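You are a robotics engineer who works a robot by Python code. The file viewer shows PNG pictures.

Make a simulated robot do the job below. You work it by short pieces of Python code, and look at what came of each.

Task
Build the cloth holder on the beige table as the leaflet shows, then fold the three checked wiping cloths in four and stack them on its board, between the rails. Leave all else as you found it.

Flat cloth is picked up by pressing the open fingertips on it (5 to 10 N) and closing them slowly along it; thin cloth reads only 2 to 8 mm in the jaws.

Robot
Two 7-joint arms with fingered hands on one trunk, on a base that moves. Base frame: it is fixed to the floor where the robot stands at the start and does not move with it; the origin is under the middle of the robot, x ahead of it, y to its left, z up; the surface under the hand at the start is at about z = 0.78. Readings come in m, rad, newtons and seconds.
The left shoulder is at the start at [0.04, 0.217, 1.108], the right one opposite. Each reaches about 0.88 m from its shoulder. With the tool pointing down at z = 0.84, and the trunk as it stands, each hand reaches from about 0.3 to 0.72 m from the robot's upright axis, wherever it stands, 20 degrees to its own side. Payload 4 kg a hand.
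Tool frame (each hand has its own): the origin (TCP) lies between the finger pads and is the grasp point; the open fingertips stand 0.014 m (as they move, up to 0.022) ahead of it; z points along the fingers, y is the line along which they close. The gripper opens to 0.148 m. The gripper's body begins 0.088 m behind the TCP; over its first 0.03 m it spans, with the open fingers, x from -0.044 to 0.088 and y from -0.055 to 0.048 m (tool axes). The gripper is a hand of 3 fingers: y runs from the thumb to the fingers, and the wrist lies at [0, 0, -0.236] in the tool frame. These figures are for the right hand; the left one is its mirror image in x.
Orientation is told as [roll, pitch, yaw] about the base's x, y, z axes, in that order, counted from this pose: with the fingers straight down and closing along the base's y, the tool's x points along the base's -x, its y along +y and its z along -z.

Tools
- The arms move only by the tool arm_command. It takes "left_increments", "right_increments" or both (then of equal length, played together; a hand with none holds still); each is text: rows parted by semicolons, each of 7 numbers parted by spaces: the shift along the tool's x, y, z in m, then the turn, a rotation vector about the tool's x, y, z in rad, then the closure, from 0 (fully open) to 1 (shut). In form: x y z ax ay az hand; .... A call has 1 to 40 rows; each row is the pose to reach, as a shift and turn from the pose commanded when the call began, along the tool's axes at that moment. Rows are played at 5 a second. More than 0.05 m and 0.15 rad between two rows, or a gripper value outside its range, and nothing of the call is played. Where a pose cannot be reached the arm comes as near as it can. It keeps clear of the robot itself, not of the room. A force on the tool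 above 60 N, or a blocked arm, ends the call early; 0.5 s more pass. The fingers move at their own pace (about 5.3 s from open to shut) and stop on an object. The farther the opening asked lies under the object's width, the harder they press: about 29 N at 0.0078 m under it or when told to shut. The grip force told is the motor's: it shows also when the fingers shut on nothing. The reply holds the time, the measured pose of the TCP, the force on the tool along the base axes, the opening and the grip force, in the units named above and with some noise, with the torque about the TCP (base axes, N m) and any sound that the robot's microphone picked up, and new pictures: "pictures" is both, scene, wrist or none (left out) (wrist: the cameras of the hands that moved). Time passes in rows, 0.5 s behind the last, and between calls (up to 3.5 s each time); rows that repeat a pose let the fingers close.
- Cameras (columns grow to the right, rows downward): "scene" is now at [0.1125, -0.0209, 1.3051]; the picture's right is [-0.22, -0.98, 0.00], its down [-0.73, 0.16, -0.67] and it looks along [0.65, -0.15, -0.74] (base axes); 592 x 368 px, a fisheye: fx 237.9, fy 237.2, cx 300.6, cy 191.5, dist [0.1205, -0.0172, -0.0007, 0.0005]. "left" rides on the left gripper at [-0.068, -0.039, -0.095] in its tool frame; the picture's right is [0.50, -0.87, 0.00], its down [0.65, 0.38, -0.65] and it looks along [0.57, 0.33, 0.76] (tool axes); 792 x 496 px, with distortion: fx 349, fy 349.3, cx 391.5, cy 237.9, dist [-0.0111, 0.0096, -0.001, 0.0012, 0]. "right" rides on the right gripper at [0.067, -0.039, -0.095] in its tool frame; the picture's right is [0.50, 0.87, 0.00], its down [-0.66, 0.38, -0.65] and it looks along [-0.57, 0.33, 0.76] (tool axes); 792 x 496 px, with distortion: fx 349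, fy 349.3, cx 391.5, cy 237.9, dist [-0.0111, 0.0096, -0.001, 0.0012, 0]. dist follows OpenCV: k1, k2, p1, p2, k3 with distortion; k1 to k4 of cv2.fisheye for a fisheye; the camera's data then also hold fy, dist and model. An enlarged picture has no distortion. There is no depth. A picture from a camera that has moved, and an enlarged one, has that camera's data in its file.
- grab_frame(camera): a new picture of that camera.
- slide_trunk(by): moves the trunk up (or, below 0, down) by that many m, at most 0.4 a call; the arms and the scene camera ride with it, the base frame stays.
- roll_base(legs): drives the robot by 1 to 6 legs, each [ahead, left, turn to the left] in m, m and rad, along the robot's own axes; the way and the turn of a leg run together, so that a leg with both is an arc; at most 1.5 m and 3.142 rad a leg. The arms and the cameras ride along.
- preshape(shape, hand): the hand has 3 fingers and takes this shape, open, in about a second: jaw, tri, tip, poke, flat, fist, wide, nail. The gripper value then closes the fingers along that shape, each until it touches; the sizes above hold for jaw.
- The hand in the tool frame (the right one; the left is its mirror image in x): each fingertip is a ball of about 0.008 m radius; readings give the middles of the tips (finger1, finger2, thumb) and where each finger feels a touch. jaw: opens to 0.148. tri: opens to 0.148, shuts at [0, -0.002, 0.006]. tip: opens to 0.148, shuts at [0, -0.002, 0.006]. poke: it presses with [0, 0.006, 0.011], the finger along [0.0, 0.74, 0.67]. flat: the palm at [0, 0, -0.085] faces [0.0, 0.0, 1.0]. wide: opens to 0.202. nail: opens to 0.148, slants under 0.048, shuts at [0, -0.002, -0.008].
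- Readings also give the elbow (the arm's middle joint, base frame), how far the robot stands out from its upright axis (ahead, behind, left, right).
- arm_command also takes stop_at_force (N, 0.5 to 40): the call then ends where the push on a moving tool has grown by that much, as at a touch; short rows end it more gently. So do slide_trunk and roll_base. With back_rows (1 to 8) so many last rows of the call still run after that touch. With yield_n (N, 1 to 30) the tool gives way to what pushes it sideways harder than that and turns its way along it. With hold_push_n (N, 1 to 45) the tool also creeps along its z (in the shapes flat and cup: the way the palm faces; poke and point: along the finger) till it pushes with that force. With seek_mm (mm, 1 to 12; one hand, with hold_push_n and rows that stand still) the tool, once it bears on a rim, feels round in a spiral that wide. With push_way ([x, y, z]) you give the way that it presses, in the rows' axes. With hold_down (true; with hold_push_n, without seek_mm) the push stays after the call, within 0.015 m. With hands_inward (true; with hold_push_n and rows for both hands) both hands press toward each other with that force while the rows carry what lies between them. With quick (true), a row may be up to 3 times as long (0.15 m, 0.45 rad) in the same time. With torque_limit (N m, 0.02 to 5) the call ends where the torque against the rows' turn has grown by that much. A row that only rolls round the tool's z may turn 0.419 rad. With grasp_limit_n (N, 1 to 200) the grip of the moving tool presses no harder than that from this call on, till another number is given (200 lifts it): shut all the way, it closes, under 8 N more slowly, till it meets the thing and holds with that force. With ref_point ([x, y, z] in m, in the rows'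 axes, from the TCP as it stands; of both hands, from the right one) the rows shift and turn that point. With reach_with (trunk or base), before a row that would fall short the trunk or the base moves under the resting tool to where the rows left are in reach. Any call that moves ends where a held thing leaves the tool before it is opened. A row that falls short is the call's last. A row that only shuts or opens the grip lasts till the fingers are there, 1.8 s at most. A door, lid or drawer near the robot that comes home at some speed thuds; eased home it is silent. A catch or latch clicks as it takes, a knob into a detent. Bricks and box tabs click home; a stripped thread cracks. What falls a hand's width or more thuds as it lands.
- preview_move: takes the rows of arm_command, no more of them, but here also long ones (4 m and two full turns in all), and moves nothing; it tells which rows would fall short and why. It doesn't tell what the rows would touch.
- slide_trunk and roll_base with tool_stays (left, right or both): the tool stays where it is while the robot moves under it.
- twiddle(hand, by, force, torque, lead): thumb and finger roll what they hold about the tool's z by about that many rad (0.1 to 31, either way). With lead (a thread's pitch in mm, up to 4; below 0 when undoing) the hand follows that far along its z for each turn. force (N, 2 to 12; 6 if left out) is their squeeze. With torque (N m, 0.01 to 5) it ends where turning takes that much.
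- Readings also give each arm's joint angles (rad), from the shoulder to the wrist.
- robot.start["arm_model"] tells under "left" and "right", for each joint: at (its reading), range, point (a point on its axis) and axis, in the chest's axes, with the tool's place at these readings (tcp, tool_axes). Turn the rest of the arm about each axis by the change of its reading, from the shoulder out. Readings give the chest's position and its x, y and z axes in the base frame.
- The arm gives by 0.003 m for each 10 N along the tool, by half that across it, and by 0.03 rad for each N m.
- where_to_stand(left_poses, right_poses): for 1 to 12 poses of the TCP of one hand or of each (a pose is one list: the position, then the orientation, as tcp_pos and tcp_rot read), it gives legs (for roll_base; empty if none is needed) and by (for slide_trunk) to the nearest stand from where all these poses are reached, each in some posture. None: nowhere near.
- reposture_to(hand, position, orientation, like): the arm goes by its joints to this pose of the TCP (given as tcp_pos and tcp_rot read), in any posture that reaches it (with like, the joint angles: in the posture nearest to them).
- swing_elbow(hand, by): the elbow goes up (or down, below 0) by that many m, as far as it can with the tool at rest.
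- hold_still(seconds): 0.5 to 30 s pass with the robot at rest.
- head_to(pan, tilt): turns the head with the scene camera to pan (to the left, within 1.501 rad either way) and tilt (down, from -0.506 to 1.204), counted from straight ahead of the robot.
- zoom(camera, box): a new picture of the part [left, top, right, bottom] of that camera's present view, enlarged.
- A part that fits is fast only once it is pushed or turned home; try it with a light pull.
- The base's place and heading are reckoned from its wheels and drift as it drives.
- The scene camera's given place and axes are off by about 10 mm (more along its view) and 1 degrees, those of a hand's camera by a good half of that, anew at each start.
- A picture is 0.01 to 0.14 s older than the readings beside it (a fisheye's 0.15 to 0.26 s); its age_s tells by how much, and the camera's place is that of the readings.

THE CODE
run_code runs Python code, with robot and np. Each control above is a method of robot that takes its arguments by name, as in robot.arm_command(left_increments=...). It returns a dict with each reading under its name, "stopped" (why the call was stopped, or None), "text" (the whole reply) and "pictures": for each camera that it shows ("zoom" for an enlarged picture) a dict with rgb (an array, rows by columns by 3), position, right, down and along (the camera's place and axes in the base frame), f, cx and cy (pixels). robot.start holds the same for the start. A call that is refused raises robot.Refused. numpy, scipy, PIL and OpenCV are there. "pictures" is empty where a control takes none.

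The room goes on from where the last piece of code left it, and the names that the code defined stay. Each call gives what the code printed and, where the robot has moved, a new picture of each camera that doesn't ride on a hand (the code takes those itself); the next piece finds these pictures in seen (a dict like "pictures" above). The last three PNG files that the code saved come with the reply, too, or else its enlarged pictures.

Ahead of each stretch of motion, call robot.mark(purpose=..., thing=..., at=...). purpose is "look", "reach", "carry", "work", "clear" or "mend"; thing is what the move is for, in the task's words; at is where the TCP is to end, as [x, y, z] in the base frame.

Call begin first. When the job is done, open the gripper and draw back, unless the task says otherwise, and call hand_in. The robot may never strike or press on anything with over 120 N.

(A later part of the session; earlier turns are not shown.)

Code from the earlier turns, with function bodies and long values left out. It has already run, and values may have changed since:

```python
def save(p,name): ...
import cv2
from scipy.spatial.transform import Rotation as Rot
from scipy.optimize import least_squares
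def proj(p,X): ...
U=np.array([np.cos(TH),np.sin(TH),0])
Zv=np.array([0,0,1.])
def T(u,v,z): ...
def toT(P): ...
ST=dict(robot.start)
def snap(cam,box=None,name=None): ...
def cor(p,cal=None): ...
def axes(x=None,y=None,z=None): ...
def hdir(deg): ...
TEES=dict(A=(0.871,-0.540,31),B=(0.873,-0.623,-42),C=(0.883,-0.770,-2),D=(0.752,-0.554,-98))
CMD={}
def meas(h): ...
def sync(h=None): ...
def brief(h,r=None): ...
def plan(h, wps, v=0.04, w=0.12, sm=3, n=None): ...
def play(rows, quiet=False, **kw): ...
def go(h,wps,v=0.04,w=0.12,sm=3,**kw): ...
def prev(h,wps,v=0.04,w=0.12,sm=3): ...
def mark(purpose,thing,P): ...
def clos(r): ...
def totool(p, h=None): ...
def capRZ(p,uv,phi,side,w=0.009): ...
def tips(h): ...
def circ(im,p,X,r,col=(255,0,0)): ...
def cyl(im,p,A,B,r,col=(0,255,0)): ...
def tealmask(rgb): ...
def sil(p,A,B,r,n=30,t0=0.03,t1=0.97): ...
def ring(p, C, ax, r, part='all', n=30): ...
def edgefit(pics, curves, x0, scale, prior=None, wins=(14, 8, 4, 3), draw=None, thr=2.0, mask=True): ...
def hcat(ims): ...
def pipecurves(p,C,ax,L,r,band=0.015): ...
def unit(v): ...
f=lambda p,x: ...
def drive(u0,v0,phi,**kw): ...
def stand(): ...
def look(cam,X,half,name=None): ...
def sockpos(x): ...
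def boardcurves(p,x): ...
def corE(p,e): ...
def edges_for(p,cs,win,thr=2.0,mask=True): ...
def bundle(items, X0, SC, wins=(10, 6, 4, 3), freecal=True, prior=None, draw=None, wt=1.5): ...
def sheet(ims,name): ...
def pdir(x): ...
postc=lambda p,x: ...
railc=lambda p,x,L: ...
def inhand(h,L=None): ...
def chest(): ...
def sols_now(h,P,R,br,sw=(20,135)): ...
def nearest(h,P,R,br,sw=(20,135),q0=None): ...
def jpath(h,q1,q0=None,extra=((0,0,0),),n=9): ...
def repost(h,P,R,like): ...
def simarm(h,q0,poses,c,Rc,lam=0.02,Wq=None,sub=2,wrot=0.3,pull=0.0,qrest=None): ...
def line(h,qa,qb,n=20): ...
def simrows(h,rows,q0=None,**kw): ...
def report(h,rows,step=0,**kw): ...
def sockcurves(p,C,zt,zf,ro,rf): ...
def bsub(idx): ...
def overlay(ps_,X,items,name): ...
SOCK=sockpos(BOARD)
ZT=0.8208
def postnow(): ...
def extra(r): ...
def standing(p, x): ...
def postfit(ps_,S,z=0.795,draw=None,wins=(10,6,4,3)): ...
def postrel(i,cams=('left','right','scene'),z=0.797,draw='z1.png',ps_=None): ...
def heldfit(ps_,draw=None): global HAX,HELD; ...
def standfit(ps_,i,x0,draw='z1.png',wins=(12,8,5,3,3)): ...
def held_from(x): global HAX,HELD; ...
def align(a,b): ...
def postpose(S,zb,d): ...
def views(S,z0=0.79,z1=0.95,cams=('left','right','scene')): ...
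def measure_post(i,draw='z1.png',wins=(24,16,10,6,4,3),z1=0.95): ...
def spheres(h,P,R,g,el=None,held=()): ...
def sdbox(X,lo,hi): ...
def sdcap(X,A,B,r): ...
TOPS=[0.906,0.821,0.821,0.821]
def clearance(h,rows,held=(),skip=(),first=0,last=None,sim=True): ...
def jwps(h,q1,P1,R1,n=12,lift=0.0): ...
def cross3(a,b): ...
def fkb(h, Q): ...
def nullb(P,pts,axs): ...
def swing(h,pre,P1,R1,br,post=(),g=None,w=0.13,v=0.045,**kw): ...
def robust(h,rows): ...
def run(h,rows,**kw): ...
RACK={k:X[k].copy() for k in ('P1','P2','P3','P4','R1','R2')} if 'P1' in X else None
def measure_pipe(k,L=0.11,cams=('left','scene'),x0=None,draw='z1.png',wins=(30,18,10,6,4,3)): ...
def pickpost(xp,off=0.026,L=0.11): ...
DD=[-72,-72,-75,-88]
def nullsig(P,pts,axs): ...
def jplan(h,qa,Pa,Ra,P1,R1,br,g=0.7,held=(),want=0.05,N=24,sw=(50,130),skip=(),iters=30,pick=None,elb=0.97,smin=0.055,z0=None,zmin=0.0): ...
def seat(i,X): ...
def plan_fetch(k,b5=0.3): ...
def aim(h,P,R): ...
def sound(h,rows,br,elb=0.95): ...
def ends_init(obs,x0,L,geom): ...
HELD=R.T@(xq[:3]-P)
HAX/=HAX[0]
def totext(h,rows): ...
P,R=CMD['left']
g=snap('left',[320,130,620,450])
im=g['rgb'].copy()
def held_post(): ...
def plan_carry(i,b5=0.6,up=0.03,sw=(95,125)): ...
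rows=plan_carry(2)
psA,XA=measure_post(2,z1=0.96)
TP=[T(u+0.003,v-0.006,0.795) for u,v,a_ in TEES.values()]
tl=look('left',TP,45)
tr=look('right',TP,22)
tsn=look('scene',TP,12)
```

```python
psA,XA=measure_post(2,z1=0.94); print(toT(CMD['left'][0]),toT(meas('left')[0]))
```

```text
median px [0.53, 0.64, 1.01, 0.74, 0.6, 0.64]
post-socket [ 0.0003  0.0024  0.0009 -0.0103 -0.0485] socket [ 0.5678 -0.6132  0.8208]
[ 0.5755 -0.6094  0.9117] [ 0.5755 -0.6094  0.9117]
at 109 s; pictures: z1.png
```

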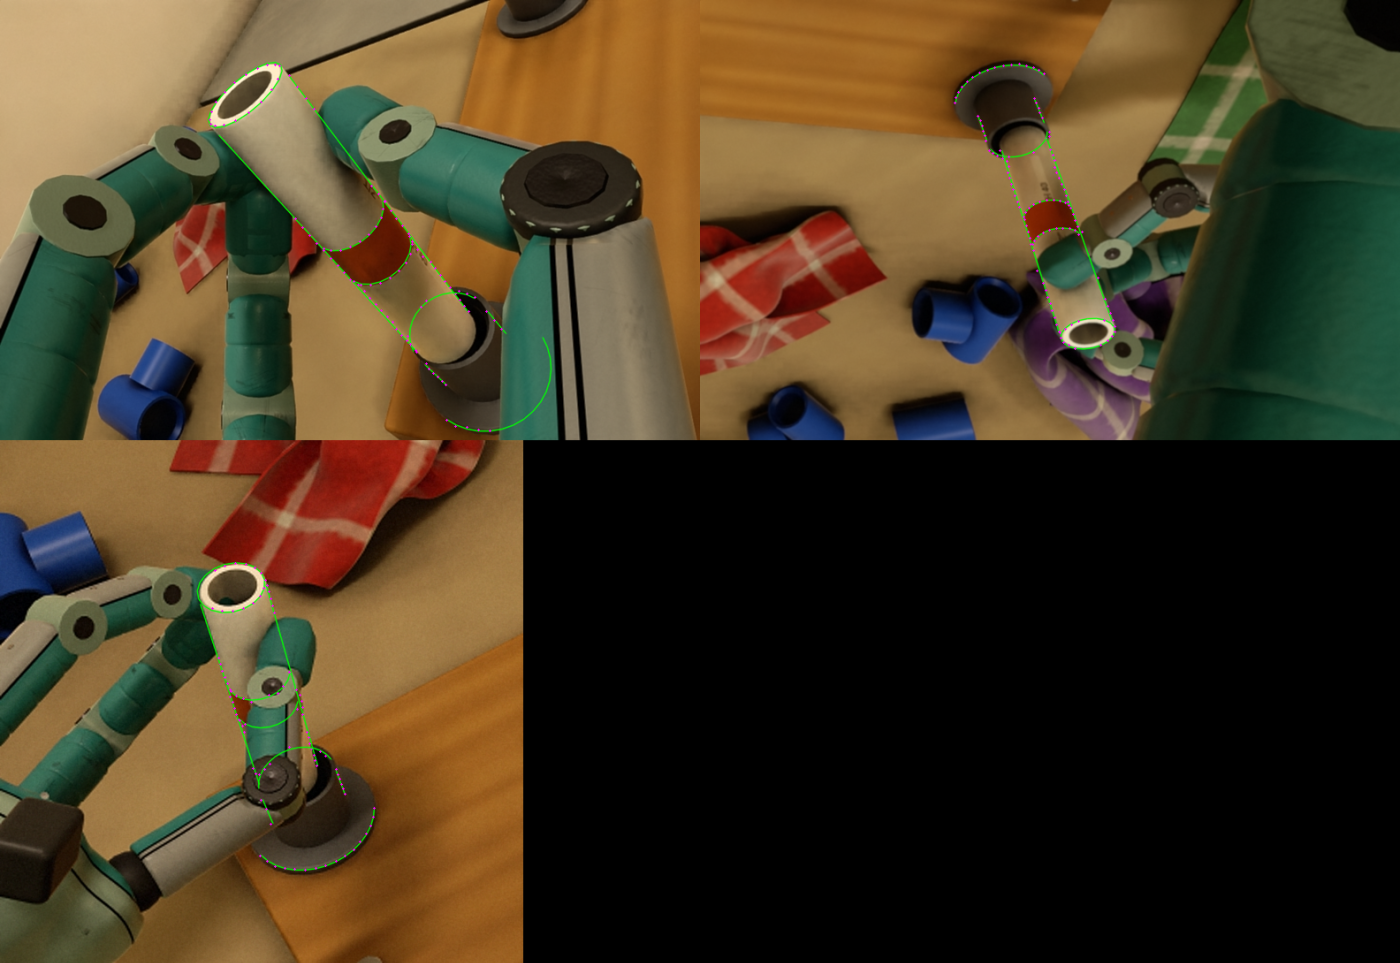

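```python
held_from(XA['p']); SOCK[2]=T(*XA['s'][:2],0); mark('mend','orange post',postpose(SOCK[2],0.796,DD[2])[0])
P0,R0_=CMD['left']; P1=P0+T(-0.0003,-0.0030,0.003); P2,R2=postpose(SOCK[2],0.797,DD[2])
r=go('left',[(P0+0.003*Zv,R0_,None,0.004),(P1,R0_,None,0.004),(P1-0.011*Zv,R0_,None,0.004),(P2,R2,None,0.005),(P2-0.008*Zv,R2,None,0.003)],sm=1,stop_at_force=9); b,ax=postnow(); print('bottom',toT(b)-toT(SOCK[2]),toT(ax))
def release(i):
    R=CMD['left'][1]; Pn=np.r_[CMD['left'][0][:2],meas('left')[0][2]+0.001]
    mark('clear','orange post',Pn-0.05*R[:,2]+0.06*Zv)
    play({'left':[(Pn,R,clos(0.036))]*2}); TOPS[i]=0.906; sync('left')
    ps_=views(SOCK[i],z1=0.92); return standfit(ps_,i,np.r_[toT(SOCK[i])[:2],0.796,0,0])
if b[2]<0.80:
    XS=release(2); rows=plan_fetch('P2')
else: psA,XA=measure_post(2,z1=0.94)
```

```text
held [ 0.0331 -0.0146 -0.0014] [ 1.     -0.1326 -0.0767]
left t=111.3 uvz [ 0.5751 -0.6133  0.9107] F [ 2.9 -0.   2.9] w 0.0248 gf 28.7 q [ 0.8   0.77 -1.6   1.66 -1.4  -0.73 -2.1 ] stopped: stopped in row 7 (left hand): the force on the tool changed by as much as was asked; the commanded pose now lies on the row's line, as far along as the tool got
bottom [-0.0003 -0.0023  0.8208] [ 0.0083  0.0401 -0.9992]
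median px [0.79, 0.53, 0.99, 0.53, 1.1, 0.98]
post-socket [ 0.0039  0.0039  0.0011 -0.0593 -0.1023] socket [ 0.5681 -0.6131  0.8208]
at 111 s; pictures: scene, z1.png
```

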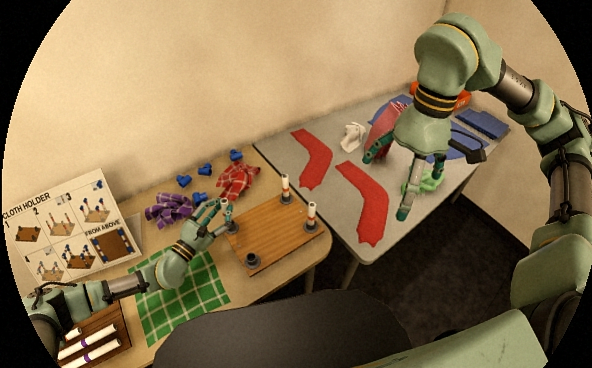

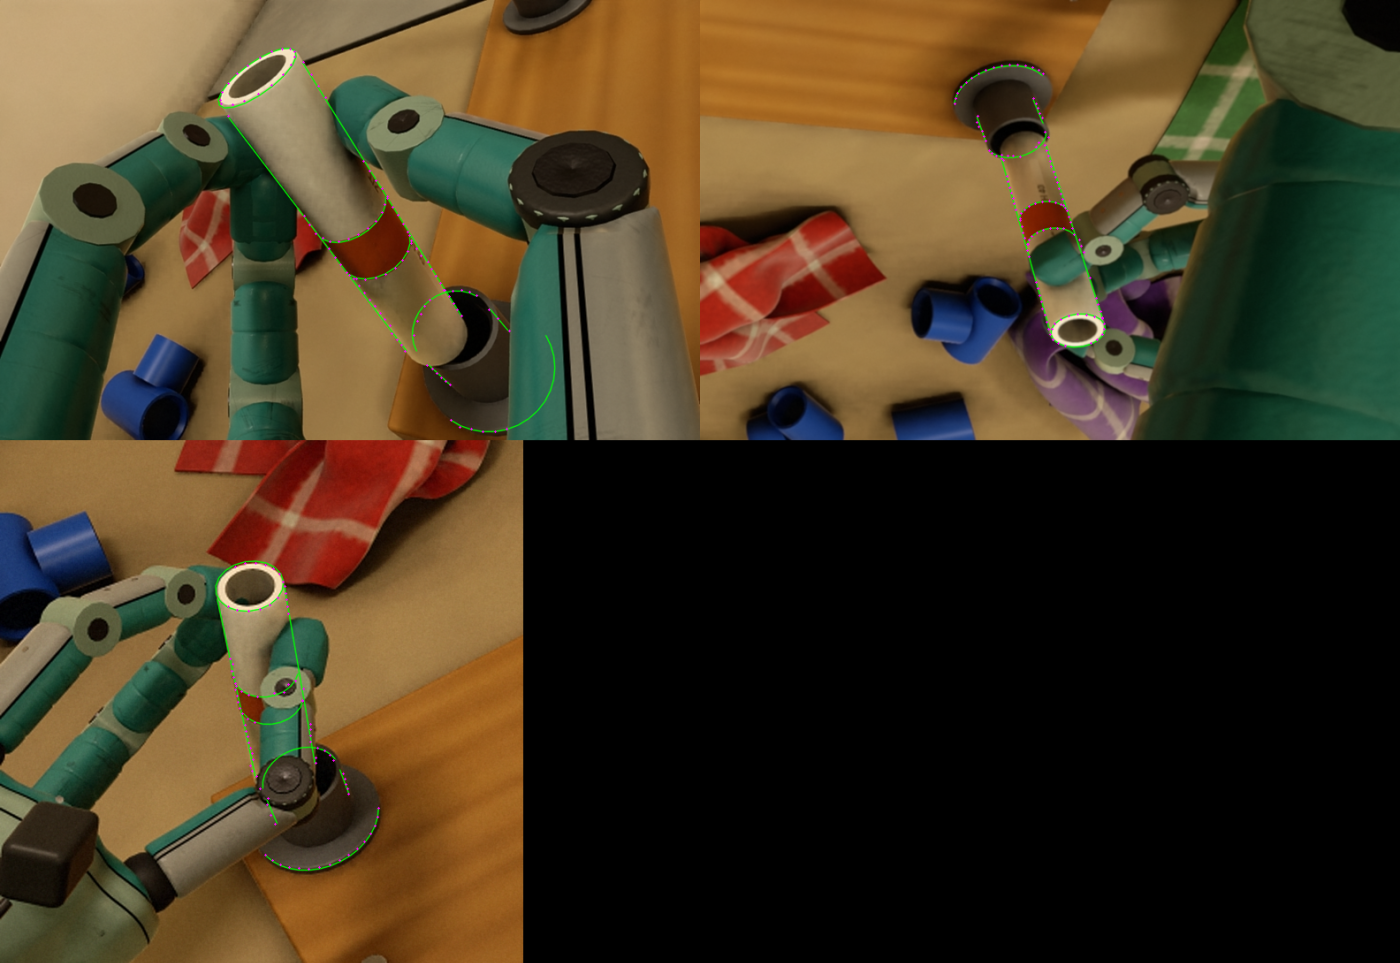

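```python
held_from(XA['p']); print(ST['left_fingertips'],ST['left_touch'])
P0,R0_=CMD['left']; P1,R1=postpose(SOCK[2],ZT+0.008,DD[2])
r=go('left',[(P0+0.007*Zv,R0_,None,0.004),(P1,R1,None,0.005,2)],sm=1,w=0.06); sync('left'); print(ST['left_fingertips'],ST['left_touch'])
psA,XA=measure_post(2,z1=0.95); held_from(XA['p'])
```

```text
held [ 0.0326 -0.0116 -0.0031] [ 1.     -0.0579 -0.1073]
[[-0.0024, 0.0051, 0.0049], [0.007, 0.0059, 0.0], [-0.0003, -0.0249, 0.005]] [[-0.001, 0.0016, 0.005], None, [-0.0003, -0.0212, 0.0028]]
left t=113.0 uvz [ 0.5748 -0.6075  0.9163] F [ 4.3  0.1 -0.3] w 0.0248 gf 28.8 q [ 0.77  0.77 -1.58  1.63 -1.47 -0.8  -1.92] stopped: None
[[-0.0024, 0.0051, 0.0049], [0.007, 0.0059, 0.0], [-0.0003, -0.0249, 0.005]] [[-0.001, 0.002, 0.0048], None, [0.0001, -0.0217, 0.0039]]
median px [0.39, 0.48, 0.31, 0.77, 0.4, 1.01]
post-socket [ 0.0008 -0.0009  0.0073 -0.017   0.0132] socket [ 0.5678 -0.6131  0.8206]
held [ 0.0327 -0.0111 -0.0018] [ 1.     -0.0539 -0.0876]
at 113 s; pictures: scene, z1.png
```

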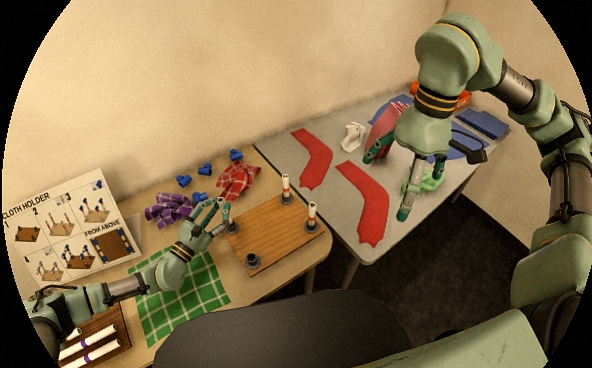

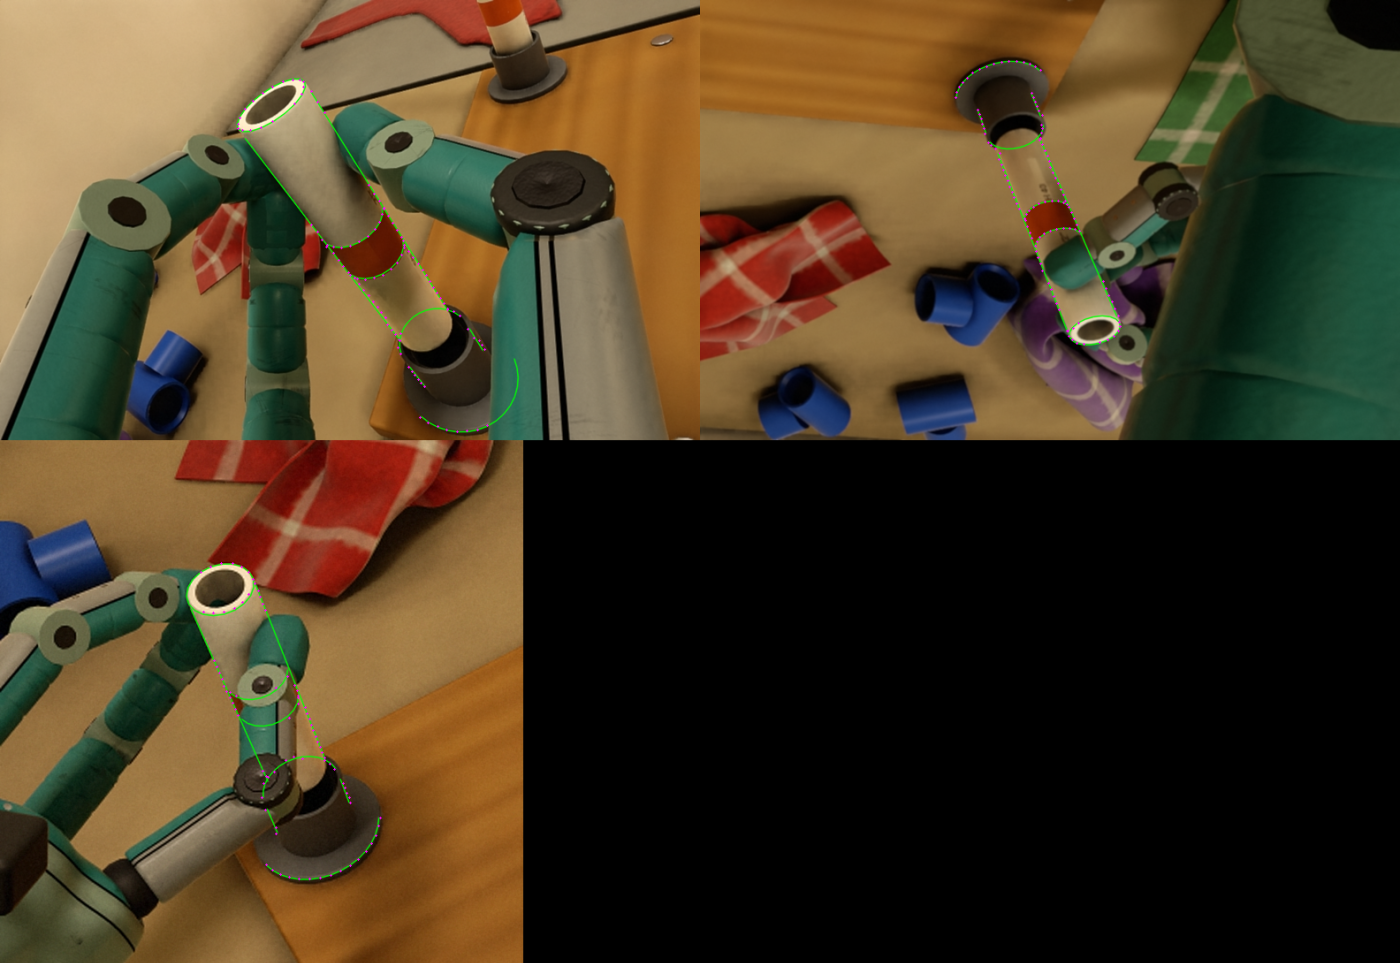

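```python
def lower(i,X,f=9):
    d=X['p'][:3]-X['s']; P0,R0_=CMD['left']; P1=P0-T(d[0],d[1],0); P2=P1-(d[2]+0.024)*Zv
    r=go('left',[(P1-max(d[2]-0.006,0)*Zv,R0_,None,0.004,2),(P2,R0_,None,0.005),(P2-0.009*Zv,R0_,None,0.003)],sm=1,stop_at_force=f); b,ax=postnow(); print('bottom',toT(b)-toT(SOCK[i]),toT(ax)); return b
b=lower(2,XA)
if b[2]<0.80:
    XS=release(2); rows=plan_fetch('P2')
else: psA,XA=measure_post(2,z1=0.94)
```

```text
left t=116.0 uvz [ 0.5751 -0.6078  0.8846] F [4.  0.9 2.7] w 0.0251 gf 29.2 q [ 0.73  0.71 -1.59  1.51 -1.56 -0.87 -1.8 ] stopped: stopped in row 12 (left hand): the force on the tool changed by as much as was asked; the commanded pose now lies on the row's line, as far along as the tool got
bottom [ 0.0015 -0.002   0.7963] [ 0.0214 -0.0229 -0.9995]
left t=117.2 uvz [ 0.5739 -0.6067  0.884 ] F [4.6 0.7 0.3] w 0.0587 gf 0.0 q [ 0.73  0.72 -1.59  1.52 -1.55 -0.86 -1.81] stopped: None
median px [0.56, 0.51, 0.64, 0.78, 0.54, 1.0]
post-socket [ 0.0001 -0.0001 -0.0251  0.0074 -0.0023] socket [ 0.5675 -0.6132  0.8209]
jplan cost 2.2 end err 0.0043 0.001 clear 0.050 sig 0.053 [ 0.87  1.78 -1.41  1.59 -1.76  1.22 -0.17]
{'n': 42, 'q': array([ 0.85,  1.72, -1.52,  1.53, -1.7 ,  1.06, -0.13]), 'margin': 0.58, 'j': 4, 'err': 0.0018, 'elbz': 1.025, 'elb': array([0.26, 0.04, 1.26]), 'dq': 0.23, 'tcpz': 0.855}
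{'rack': (0.029, 41, 'tip'), 'post2': (0.046, 4, 'tip'), 'leaflet': (0.05, 23, 'cam')}
   0.12 0.02 [ 0.74  1.72 -1.44  1.53 -1.68  1.03 -0.13] 0.59 4 0.0018 1.033 0.24
   -0.12 0.02 [ 0.96  1.72 -1.62  1.53 -1.73  1.08 -0.13] 0.59 4 0.0017 1.018 0.22
   0 0.005 [ 0.85  1.72 -1.53  1.53 -1.7   1.06 -0.13] 0.58 4 0.0002 1.025 0.23
   0 0.05 [ 0.84  1.72 -1.52  1.53 -1.7   1.06 -0.13] 0.58 4 0.0005 1.025 0.23
at 117 s; pictures: scene, z1.png
```

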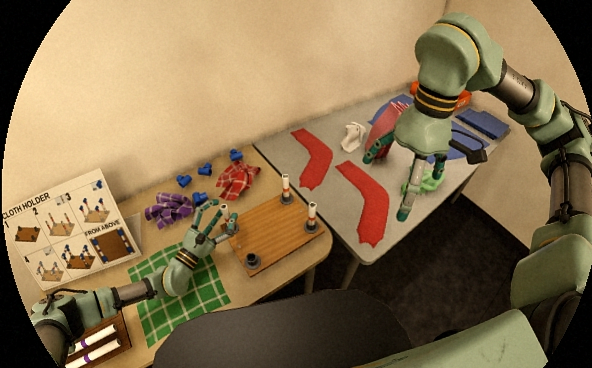

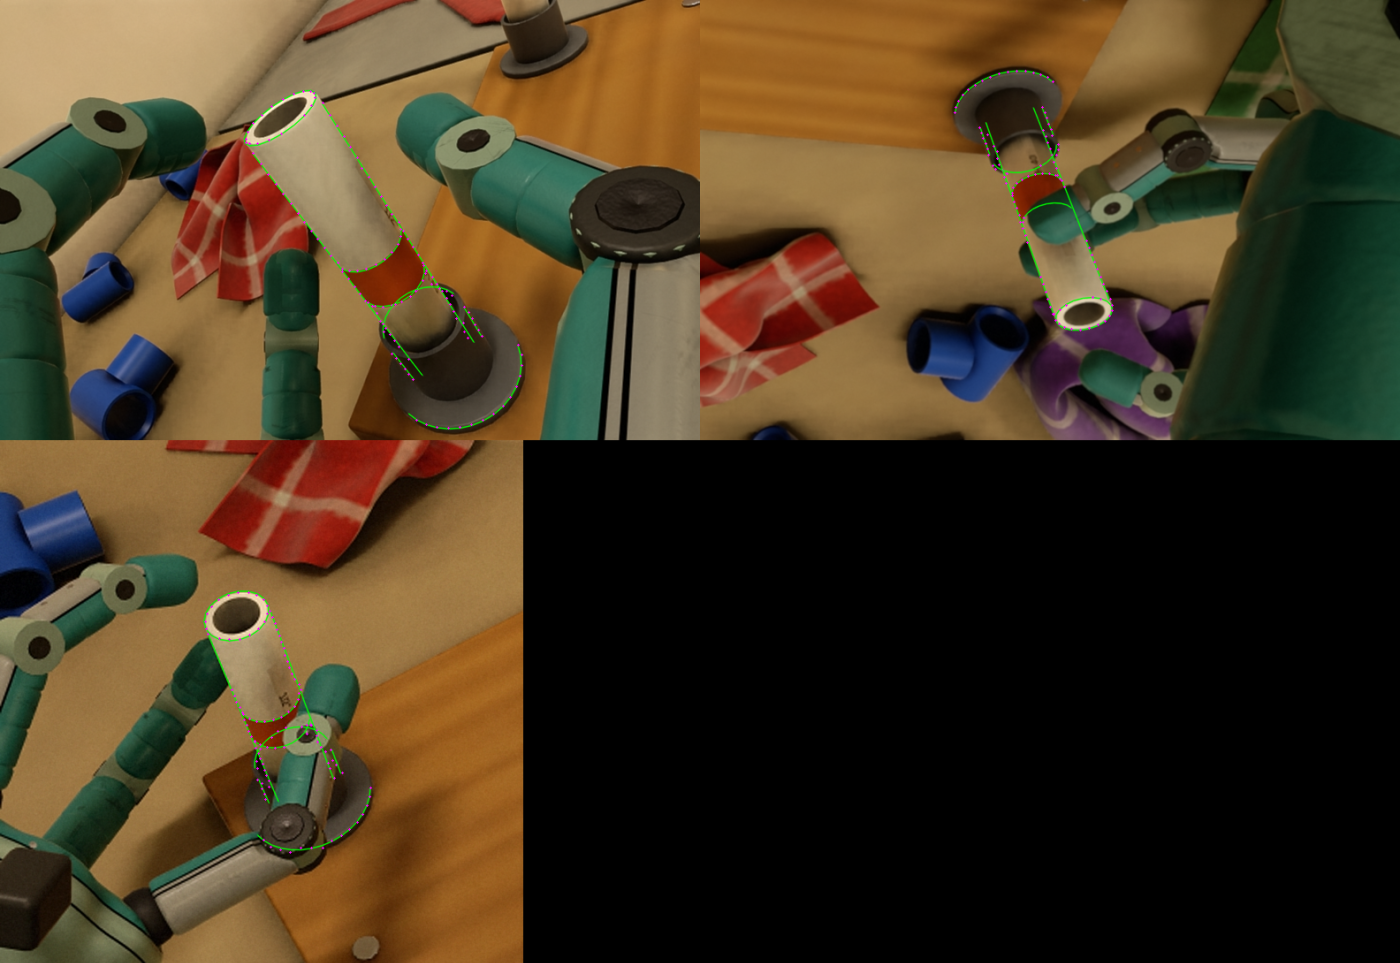

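```python
r=run('left',rows); sync('left')
xp=measure_pipe('P2',x0=RACK['P2']+np.r_[T(0.0045,-0.0052,-0.0014),0.006,0])
```

```text
left t=127.6 uvz [0.4868 0.0302 0.8566] F [0.3 0.7 0.8] w 0.0502 gf 0.0 q [ 0.87  1.72 -1.53  1.54 -1.71  1.07 -0.13] stopped: None
elbow [0.258 0.036 1.26 ]
median px [0.5, 0.39]
P2 [0.4953 0.0007 0.7996] [-0.0113  0.0005] [0.0005 0.0005 0.0005 0.002  0.0024] shift [ 0.0091 -0.0083 -0.001 ]
at 128 s; pictures: scene, z1.png
```

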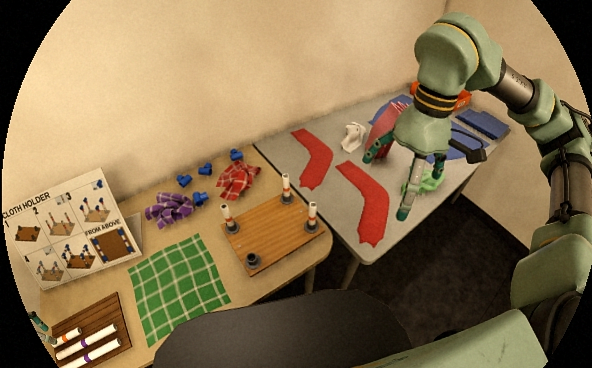

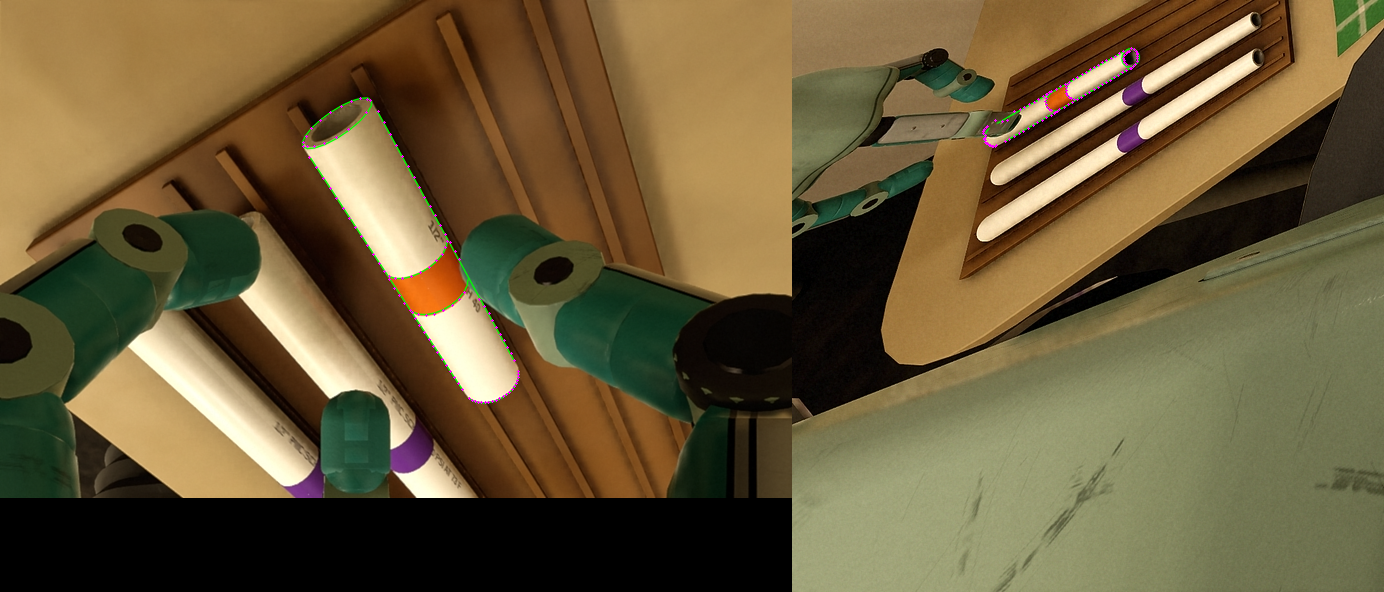

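```python
def pickpost(xp,off=0.026,h='left',lim=15,sgn=-1):
    c=xp[:3]; d=pdir(xp); R=axes(x=sgn*d,z=-Zv); n=-R[:,1]
    Pg=c+off*d-0.005*n; Pg[2]=0.8025; Pg,_=aim(h,Pg,R)
    r=go(h,[(Pg+0.025*Zv,R,None,0.012),(Pg,R,clos(0.032),0.012)],sm=1,stop_at_force=6)
    if r['stopped']: raise RuntimeError('touch')
    P2=Pg-0.002*n
    r=play({h:[(P2,R,clos(0.028)),(P2,R,clos(0.025)),(P2,R,1.0),(P2,R,1.0)]},grasp_limit_n=lim); print(ST[h+'_fingertips'],ST[h+'_touch'])
    return P2,R
Pg,R=pickpost(xp)
g=snap('left',[320,130,620,450]); im=g['rgb'].copy(); HELD=np.array([0.0263,-0.006,0.002]); HAX=np.array([1.,0.0,0.0])
for c_ in inhand('left')(cor(g),np.r_[HELD,HAX[1:]]): cv2.polylines(im,[np.round(proj(cor(g),c_)*8).astype(np.int32)],False,(0,255,0),1,cv2.LINE_AA,3)
save(im,'z1.png')
rows=plan_carry(3,up=0.09); report('left',rows,4)
```

```text
left t=130.2 uvz [0.49   0.0269 0.803 ] F [0.  0.  1.8] w 0.0488 gf 0.0 q [ 0.81  1.61 -1.6   1.44 -1.64  0.92 -0.09] stopped: None
left t=131.7 uvz [0.4881 0.0269 0.8025] F [-0.1  0.3  0.8] w 0.029 gf 14.8 q [ 0.81  1.61 -1.61  1.44 -1.64  0.91 -0.08] stopped: None
[[-0.0092, 0.0093, 0.0012], [0.0096, 0.0082, 0.0007], [-0.0003, -0.0228, 0.0051]] [[-0.0081, 0.0032, 0.0022], [0.0088, 0.0028, 0.0015], [-0.0008, -0.0177, 0.0054]]
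jplan cost 1.5 end err 0.0031 0.005 clear 0.047 sig 0.054 [ 0.72  0.92 -1.44  1.97 -2.26 -0.34 -1.42]
{'n': 42, 'q': array([ 0.67,  0.88, -1.47,  1.86, -2.32, -0.44, -1.36]), 'margin': 0.27, 'j': 5, 'err': 0.0016, 'elbz': 1.044, 'elb': array([ 0.38, -0.13,  1.04]), 'dq': 0.14, 'tcpz': 0.804}
{'post3': (0.008, 41, 'post'), 'board': (0.045, 41, 'post'), 'table': (0.058, 41, 'post')} turn 3.131976920773496
   0.12 0.02 [ 0.71  0.88 -1.53  1.86 -2.24 -0.47 -1.42] 0.3 4 0.0016 1.049 0.15
   -0.12 0.02 [ 0.63  0.87 -1.42  1.86 -2.4  -0.42 -1.31] 0.2 5 0.0016 1.038 0.13
   0 0.005 [ 0.67  0.88 -1.47  1.86 -2.32 -0.44 -1.37] 0.27 5 0.0002 1.044 0.14
   0 0.05 [ 0.67  0.87 -1.47  1.86 -2.33 -0.44 -1.36] 0.27 5 0.0004 1.043 0.14
0 [ 0.81  1.62 -1.61  1.45 -1.64  0.91 -0.08] tcp [0.488 0.027 0.804] el [0.28 0.03 1.23]
4 [ 0.87  1.8  -1.46  1.68 -1.74  1.13 -0.14] tcp [0.476 0.003 0.892] el [0.24 0.04 1.28]
8 [ 0.91  1.75 -1.43  1.92 -1.72  1.06 -0.35] tcp [ 0.478 -0.125  0.898] el [0.25 0.04 1.27]
12 [ 0.92  1.65 -1.42  2.08 -1.79  0.94 -0.56] tcp [ 0.474 -0.223  0.895] el [0.28 0.03 1.25]
16 [ 0.91  1.52 -1.42  2.16 -1.94  0.83 -0.77] tcp [ 0.477 -0.307  0.89 ] el [0.31 0.01 1.22]
20 [ 0.92  1.37 -1.43  2.2  -2.14  0.73 -0.97] tcp [ 0.482 -0.387  0.893] el [ 0.34 -0.01  1.19]
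24 [ 0.94  1.22 -1.46  2.22 -2.33  0.64 -1.19] tcp [ 0.48  -0.468  0.904] el [ 0.38 -0.05  1.16]
28 [ 0.97  1.07 -1.5   2.2  -2.5   0.53 -1.43] tcp [ 0.466 -0.548  0.924] el [ 0.41 -0.09  1.13]
32 [ 1.    0.91 -1.58  2.15 -2.59  0.28 -1.64] tcp [ 0.426 -0.625  0.948] el [ 0.43 -0.13  1.11]
36 [ 0.79  0.9  -1.49  2.02 -2.4  -0.2  -1.48] tcp [ 0.417 -0.629  0.962] el [ 0.4  -0.13  1.07]
40 [ 0.67  0.88 -1.47  1.87 -2.32 -0.44 -1.37] tcp [ 0.433 -0.612  0.923] el [ 0.38 -0.13  1.04]
41 [ 0.67  0.88 -1.47  1.86 -2.32 -0.44 -1.36] tcp [ 0.433 -0.612  0.922] el [ 0.38 -0.13  1.04]
at 132 s; pictures: scene, z1.png
```

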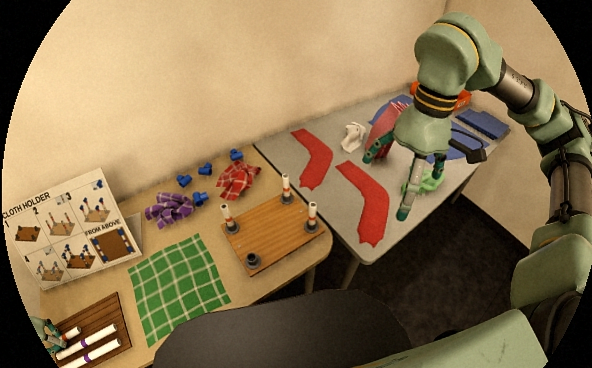

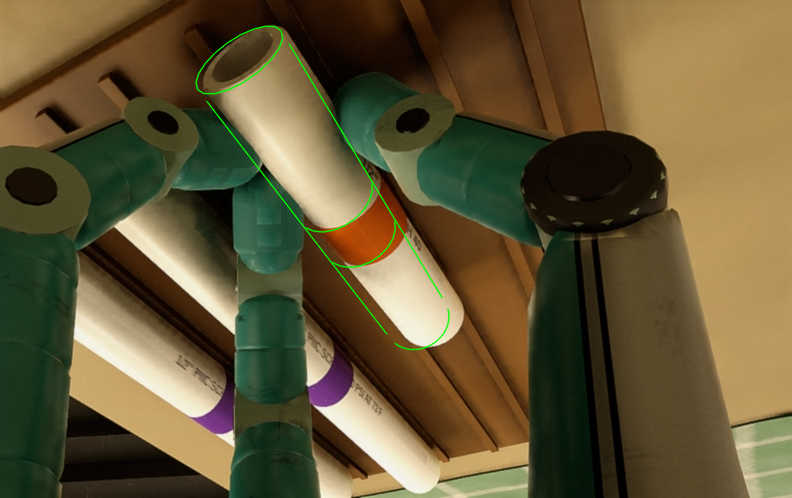

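```python
HELD=np.array([0.026,-0.0078,0.003]); HAX=np.array([1.,-0.02,0.0]); DD[3]=-82
rows=plan_carry(3,b5=1.3,up=0.09,sw=(100,130)); rp=report('left',rows,4)
if sound('left',rows,-1) and rp['margin']>0.3:
    r=run('left',rows); sync('left'); psA,XA=measure_post(3,z1=0.96)
```

```text
jplan cost 1.8 end err 0.0029 0.000 clear 0.047 sig 0.054 [ 1.07  0.88 -1.98  2.04 -1.41 -0.71 -2.01]
{'n': 41, 'q': array([ 0.98,  0.84, -1.97,  1.93, -1.53, -0.76, -1.91]), 'margin': 0.43, 'j': 4, 'err': 0.0019, 'elbz': 1.086, 'elb': array([ 0.43, -0.15,  1.09]), 'dq': 0.15, 'tcpz': 0.804}
{'post3': (0.008, 40, 'post'), 'board': (0.045, 40, 'post'), 'table': (0.058, 40, 'post')} turn 3.0650392713574512
   0.12 0.02 [ 1.03  0.83 -2.04  1.93 -1.49 -0.82 -1.9 ] 0.44 4 0.0019 1.093 0.15
   -0.12 0.02 [ 0.93  0.86 -1.89  1.93 -1.58 -0.71 -1.91] 0.44 4 0.0019 1.078 0.15
   0 0.005 [ 0.98  0.84 -1.97  1.93 -1.53 -0.76 -1.91] 0.43 4 0.0002 1.086 0.15
   0 0.05 [ 0.99  0.84 -1.98  1.93 -1.53 -0.77 -1.91] 0.44 4 0.0004 1.087 0.15
0 [ 0.81  1.62 -1.61  1.45 -1.64  0.91 -0.08] tcp [0.488 0.027 0.804] el [0.28 0.03 1.23]
4 [ 0.87  1.8  -1.48  1.64 -1.66  1.14 -0.17] tcp [0.468 0.007 0.889] el [0.24 0.04 1.28]
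8 [ 0.98  1.76 -1.61  1.71 -1.16  1.12 -0.53] tcp [ 0.449 -0.127  0.9  ] el [0.24 0.04 1.26]
12 [ 1.06  1.57 -1.73  1.82 -0.64  0.85 -0.83] tcp [ 0.473 -0.291  0.918] el [0.29 0.02 1.23]
16 [ 0.95  1.24 -1.67  1.96 -0.37  0.32 -1.  ] tcp [ 0.474 -0.465  0.898] el [ 0.37 -0.04  1.16]
20 [ 0.93  0.97 -1.69  2.05 -0.47 -0.17 -1.13] tcp [ 0.451 -0.584  0.894] el [ 0.41 -0.11  1.1 ]
24 [ 0.94  0.87 -1.74  2.07 -0.64 -0.42 -1.34] tcp [ 0.446 -0.624  0.911] el [ 0.42 -0.14  1.09]
28 [ 0.96  0.85 -1.79  2.08 -0.87 -0.55 -1.57] tcp [ 0.447 -0.633  0.931] el [ 0.43 -0.15  1.09]
32 [ 0.99  0.86 -1.86  2.07 -1.13 -0.62 -1.78] tcp [ 0.445 -0.627  0.948] el [ 0.43 -0.15  1.09]
36 [ 1.04  0.89 -1.94  2.05 -1.4  -0.69 -1.98] tcp [ 0.436 -0.613  0.959] el [ 0.43 -0.14  1.11]
40 [ 0.98  0.84 -1.97  1.93 -1.53 -0.76 -1.91] tcp [ 0.434 -0.61   0.922] el [ 0.43 -0.15  1.09]
40 [ 0.98  0.84 -1.97  1.93 -1.53 -0.76 -1.91] tcp [ 0.434 -0.61   0.922] el [ 0.43 -0.15  1.09]
left t=141.5 uvz [ 0.4327 -0.6113  0.9199] F [ 4.  -1.   1.1] w 0.029 gf 15.0 q [ 0.96  0.85 -1.95  1.93 -1.54 -0.74 -1.92] stopped: None
elbow [ 0.425 -0.151  1.086]
median px [0.48, 0.68, 0.28, 0.72, 0.38, 0.46]
post-socket [-0.0049  0.0022  0.0163  0.0324 -0.0499] socket [ 0.4274 -0.6138  0.821 ]
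at 141 s; pictures: scene, z1.png
```

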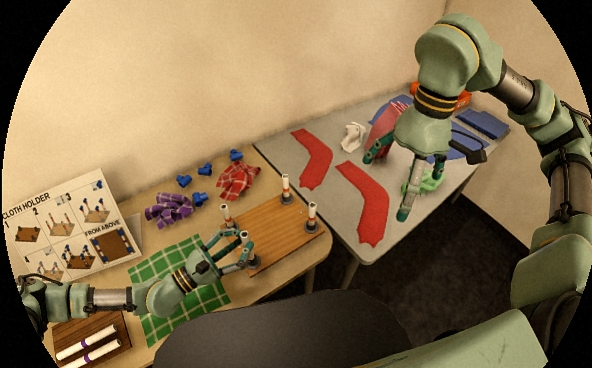

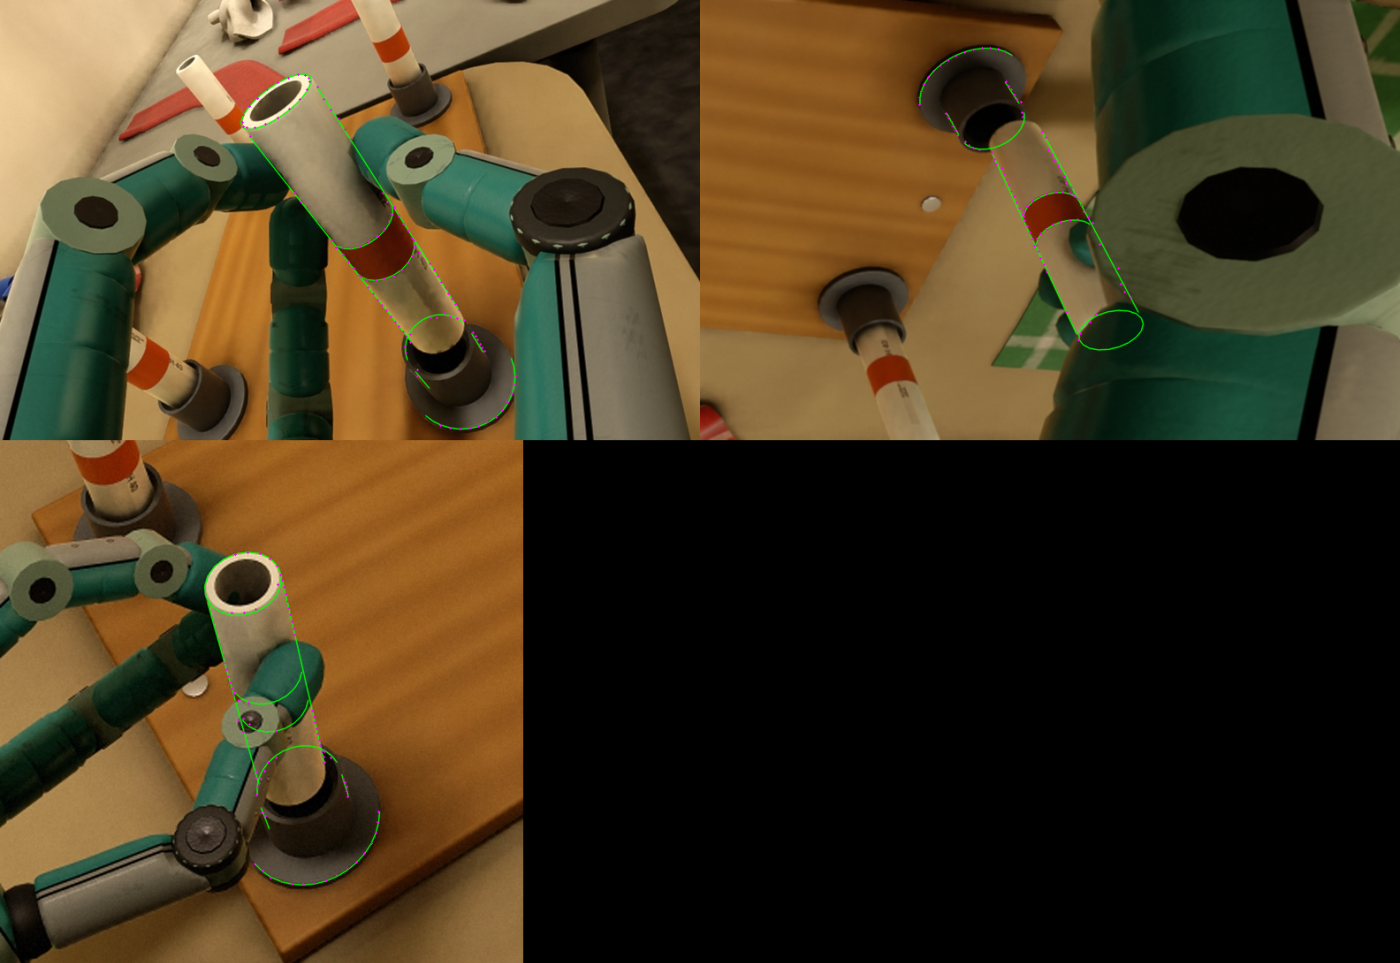

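```python
held_from(XA['p']); SOCK[3]=T(*XA['s'][:2],0)
P1,R1=postpose(SOCK[3],ZT+0.007,DD[3]); r=go('left',[(P1,R1,None,0.005,2)],sm=1,w=0.06); sync('left')
psA,XA=measure_post(3,z1=0.95,wins=(12,8,5,3)); held_from(XA['p'])
if np.hypot(*(XA['p'][:2]-XA['s'][:2]))<0.003:
    b=lower(3,XA,f=8)
    if b[2]<0.80: XS=release(3)
```

```text
held [ 0.0275 -0.0094  0.002 ] [ 1.     -0.0474 -0.0484]
left t=142.5 uvz [ 0.4351 -0.6087  0.9113] F [ 4.  -1.   1.2] w 0.029 gf 14.9 q [ 0.93  0.83 -1.95  1.86 -1.62 -0.84 -1.82] stopped: None
median px [0.47, 0.59, 0.32, 0.48, 0.48, 0.5]
post-socket [-0.0006  0.0004  0.0078  0.0067 -0.0014] socket [ 0.4276 -0.6136  0.8209]
held [ 0.0273 -0.0094  0.0021] [ 1.     -0.0486 -0.0516]
left t=145.6 uvz [ 0.4354 -0.6104  0.8781] F [ 3.6 -0.9  3.7] w 0.0297 gf 15.0 q [ 0.87  0.77 -1.95  1.73 -1.69 -0.92 -1.72] stopped: stopped in row 12 (left hand): the force on the tool changed by as much as was asked; the commanded pose now lies on the row's line, as far along as the tool got
bottom [ 0.     -0.0021  0.7956] [-0.0061 -0.0107 -0.9999]
left t=146.7 uvz [ 0.4358 -0.6095  0.8785] F [ 3.6 -1.2  0.7] w 0.0561 gf 0.1 q [ 0.88  0.78 -1.95  1.74 -1.69 -0.9  -1.73] stopped: None
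median px [0.44, 0.69, 0.39, 0.62, 0.96, 0.58]
post-socket [ 0.0002  0.0002 -0.025   0.0082 -0.0034] socket [ 0.4276 -0.6135  0.821 ]
at 147 s; pictures: scene, z1.png
```

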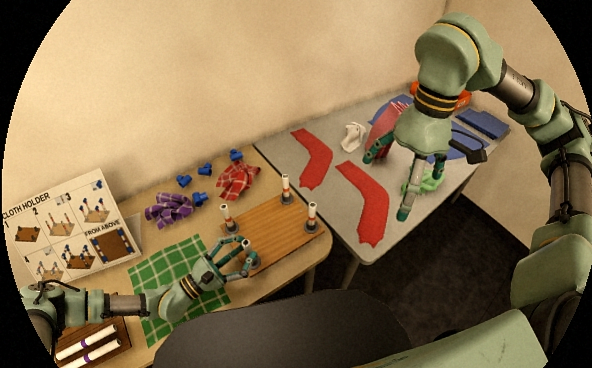

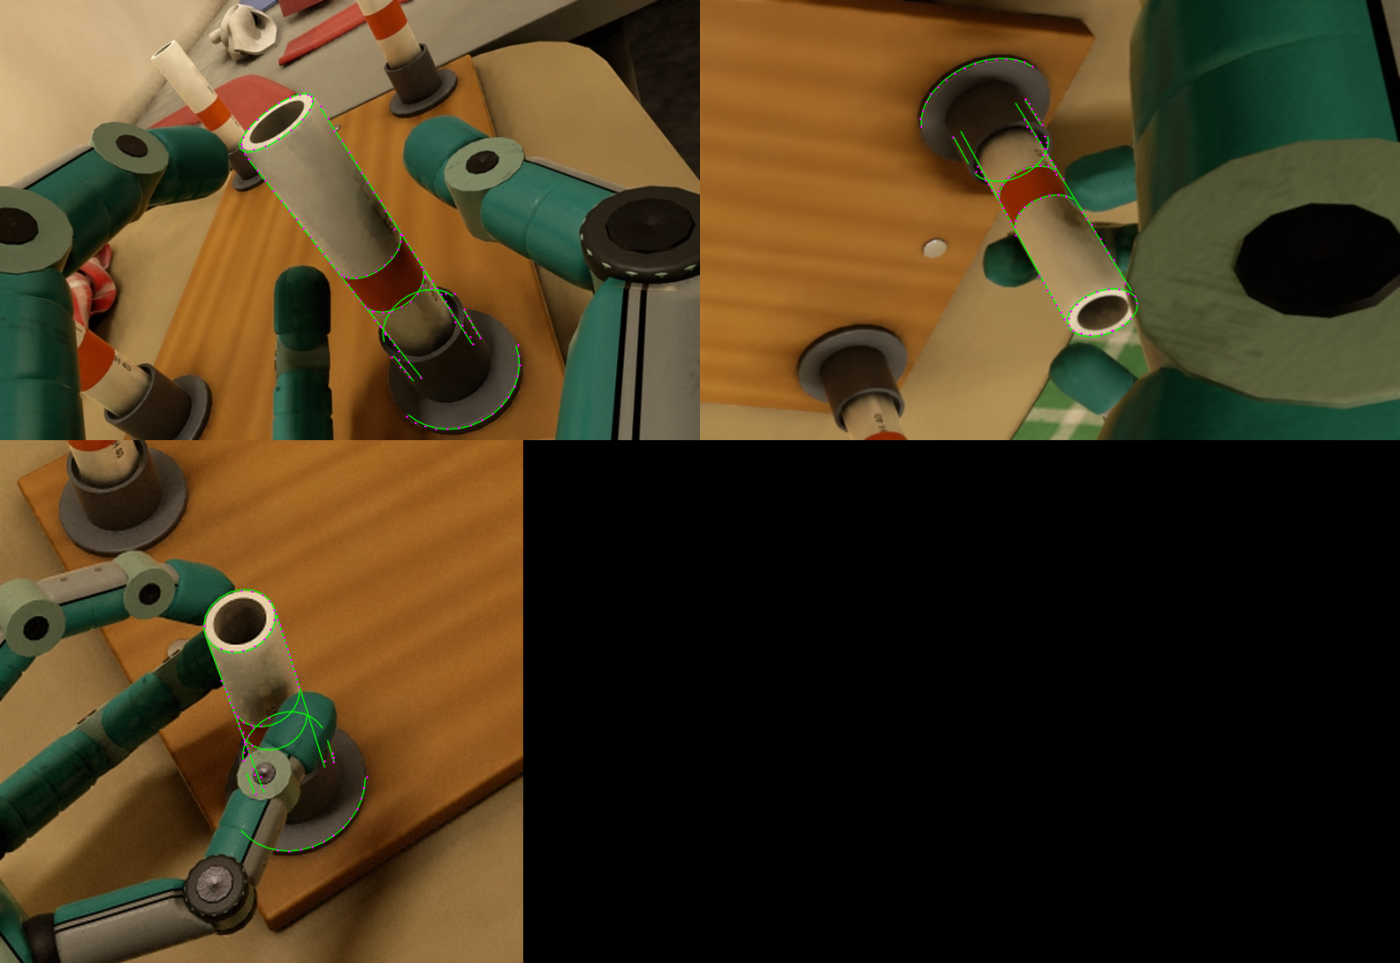

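```python
def teecurves(p,C,a,s,D):
    # D: bar length, bar radius, stem end, stem radius
    Lb,Rb,s1,Rs=D[:4]; o=np.array(p['position']); cs=sil(p,C-a*Lb/2,C+a*Lb/2,Rb,14)+sil(p,C+s*0.016,C+s*s1,Rs,8,0.05,0.95)
    for E,n,r_ in ((C+a*Lb/2,a,Rb),(C-a*Lb/2,-a,Rb),(C+s*s1,s,Rs)): cs.append(ring(p,E,n,r_,'back' if (o-E)@n>0 else 'front',14))
    return cs
def lying(p,x,D):
    s=hdir(np.degrees(x[3])); return teecurves(p,T(*x[:3]),np.cross(Zv,s),s,D)
TX={k:np.array([u+0.004,v-0.006,0.794,np.radians(a_)]) for k,(u,v,a_) in TEES.items()}
def teeinit(obs,x0,D=(0.05,0.0145,0.04,0.014)):
    def f(x):
        s=hdir(np.degrees(x[3])); a=np.cross(Zv,s); C=T(*x[:3]); pts={'+':C+a*D[0]/2,'-':C-a*D[0]/2,'s':C+s*D[2]}
        return np.concatenate([proj(cor(p),pts[k])[0]-uv for p,k,uv in obs]+[[(x[2]-0.7945)/0.0005]])
    s=least_squares(f,x0,x_scale=[1e-3]*3+[0.01]); print(s.x[:3],np.degrees(s.x[3]),np.round(s.fun,0)); return s.x
TX['A']=teeinit([(tsn,'+',(79,355)),(tsn,'-',(146,298)),(tsn,'s',(56,303)),(tr,'+',(668,308)),(tr,'-',(568,326)),(tr,'s',(635,365))],TX['A'])
TX['B']=teeinit([(tsn,'-',(310,262)),(tsn,'+',(222,253)),(tsn,'s',(298,213)),(tr,'-',(406,291)),(tr,'+',(461,338)),(tr,'s',(366,342)),(tl,'-',(410,242))],TX['B'])
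TX['C']=teeinit([(tsn,'+',(467,165)),(tsn,'-',(543,136)),(tsn,'s',(479,113))],TX['C'])
TX['D']=teeinit([(tr,'-',(711,135)),(tr,'+',(670,198)),(tr,'s',(603,156)),(tl,'-',(479,433)),(tl,'+',(422,404)),(tl,'s',(484,342))],TX['D'])
items=[(p,[k,'TD'],lying) for k,ps_ in dict(A=[tsn,tr],B=[tsn,tr,tl],C=[tsn],D=[tr,tl]).items() for p in ps_]
X0=dict(TX); X0['TD']=[0.05,0.0145,0.04,0.014]; SCt={k:[1e-3]*3+[0.01] for k in TX}; SCt['TD']=1e-3
XT,SD=bundle(items,X0,SCt,freecal=False,wins=(10,6,4,3),draw='z1.png',prior={k:(np.r_[TX[k][:2],0.7945,TX[k][3]],[1,1,0.001,1]) for k in TX})
for k in TX: TX[k]=XT[k]; print(k,XT[k][:3],np.degrees(XT[k][3]),SD[k])
TD=XT['TD']; print(TD,SD['TD'])
```

```text
[ 0.8712 -0.5472  0.7946] 29.468767897661202 [-1.  4.  1. -1. -0.  1.  5.  1. -5.  5. -1. -3.  0.]
[ 0.8762 -0.6304  0.7946] -45.04621711379639 [-3.  2. -1.  0. -3. -3.  2. -1.  3. -1. -6.  0.  4. -4.  0.]
[ 0.8846 -0.7779  0.7944] -1.8844808817867447 [-2.  0.  2. -1. -0.  1. -0.]
[ 0.7516 -0.5561  0.7948] -92.57106088958967 [ 4. -5. -3.  2. -5.  0. -0.  3. -2.  4. -1. -6.  1.]
median px [0.27, 0.34, 0.31, 0.49, 0.39, 0.24, 0.27, 0.31]
A [ 0.8727 -0.5461  0.794 ] 28.568754590787997 [0.0012 0.0007 0.0006 0.0043]
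B [ 0.8766 -0.6316  0.7943] -44.46870939163749 [0.0012 0.0007 0.0005 0.0053]
C [ 0.8849 -0.7769  0.7945] -2.986438748085075 [0.0016 0.0008 0.0009 0.0072]
D [ 0.7513 -0.5582  0.7944] -95.13448536803462 [0.001  0.0006 0.0005 0.0048]
[0.0472 0.015  0.0368 0.0147] [0.0001 0.     0.0001 0.0001]
at 147 s; pictures: z1.png
```

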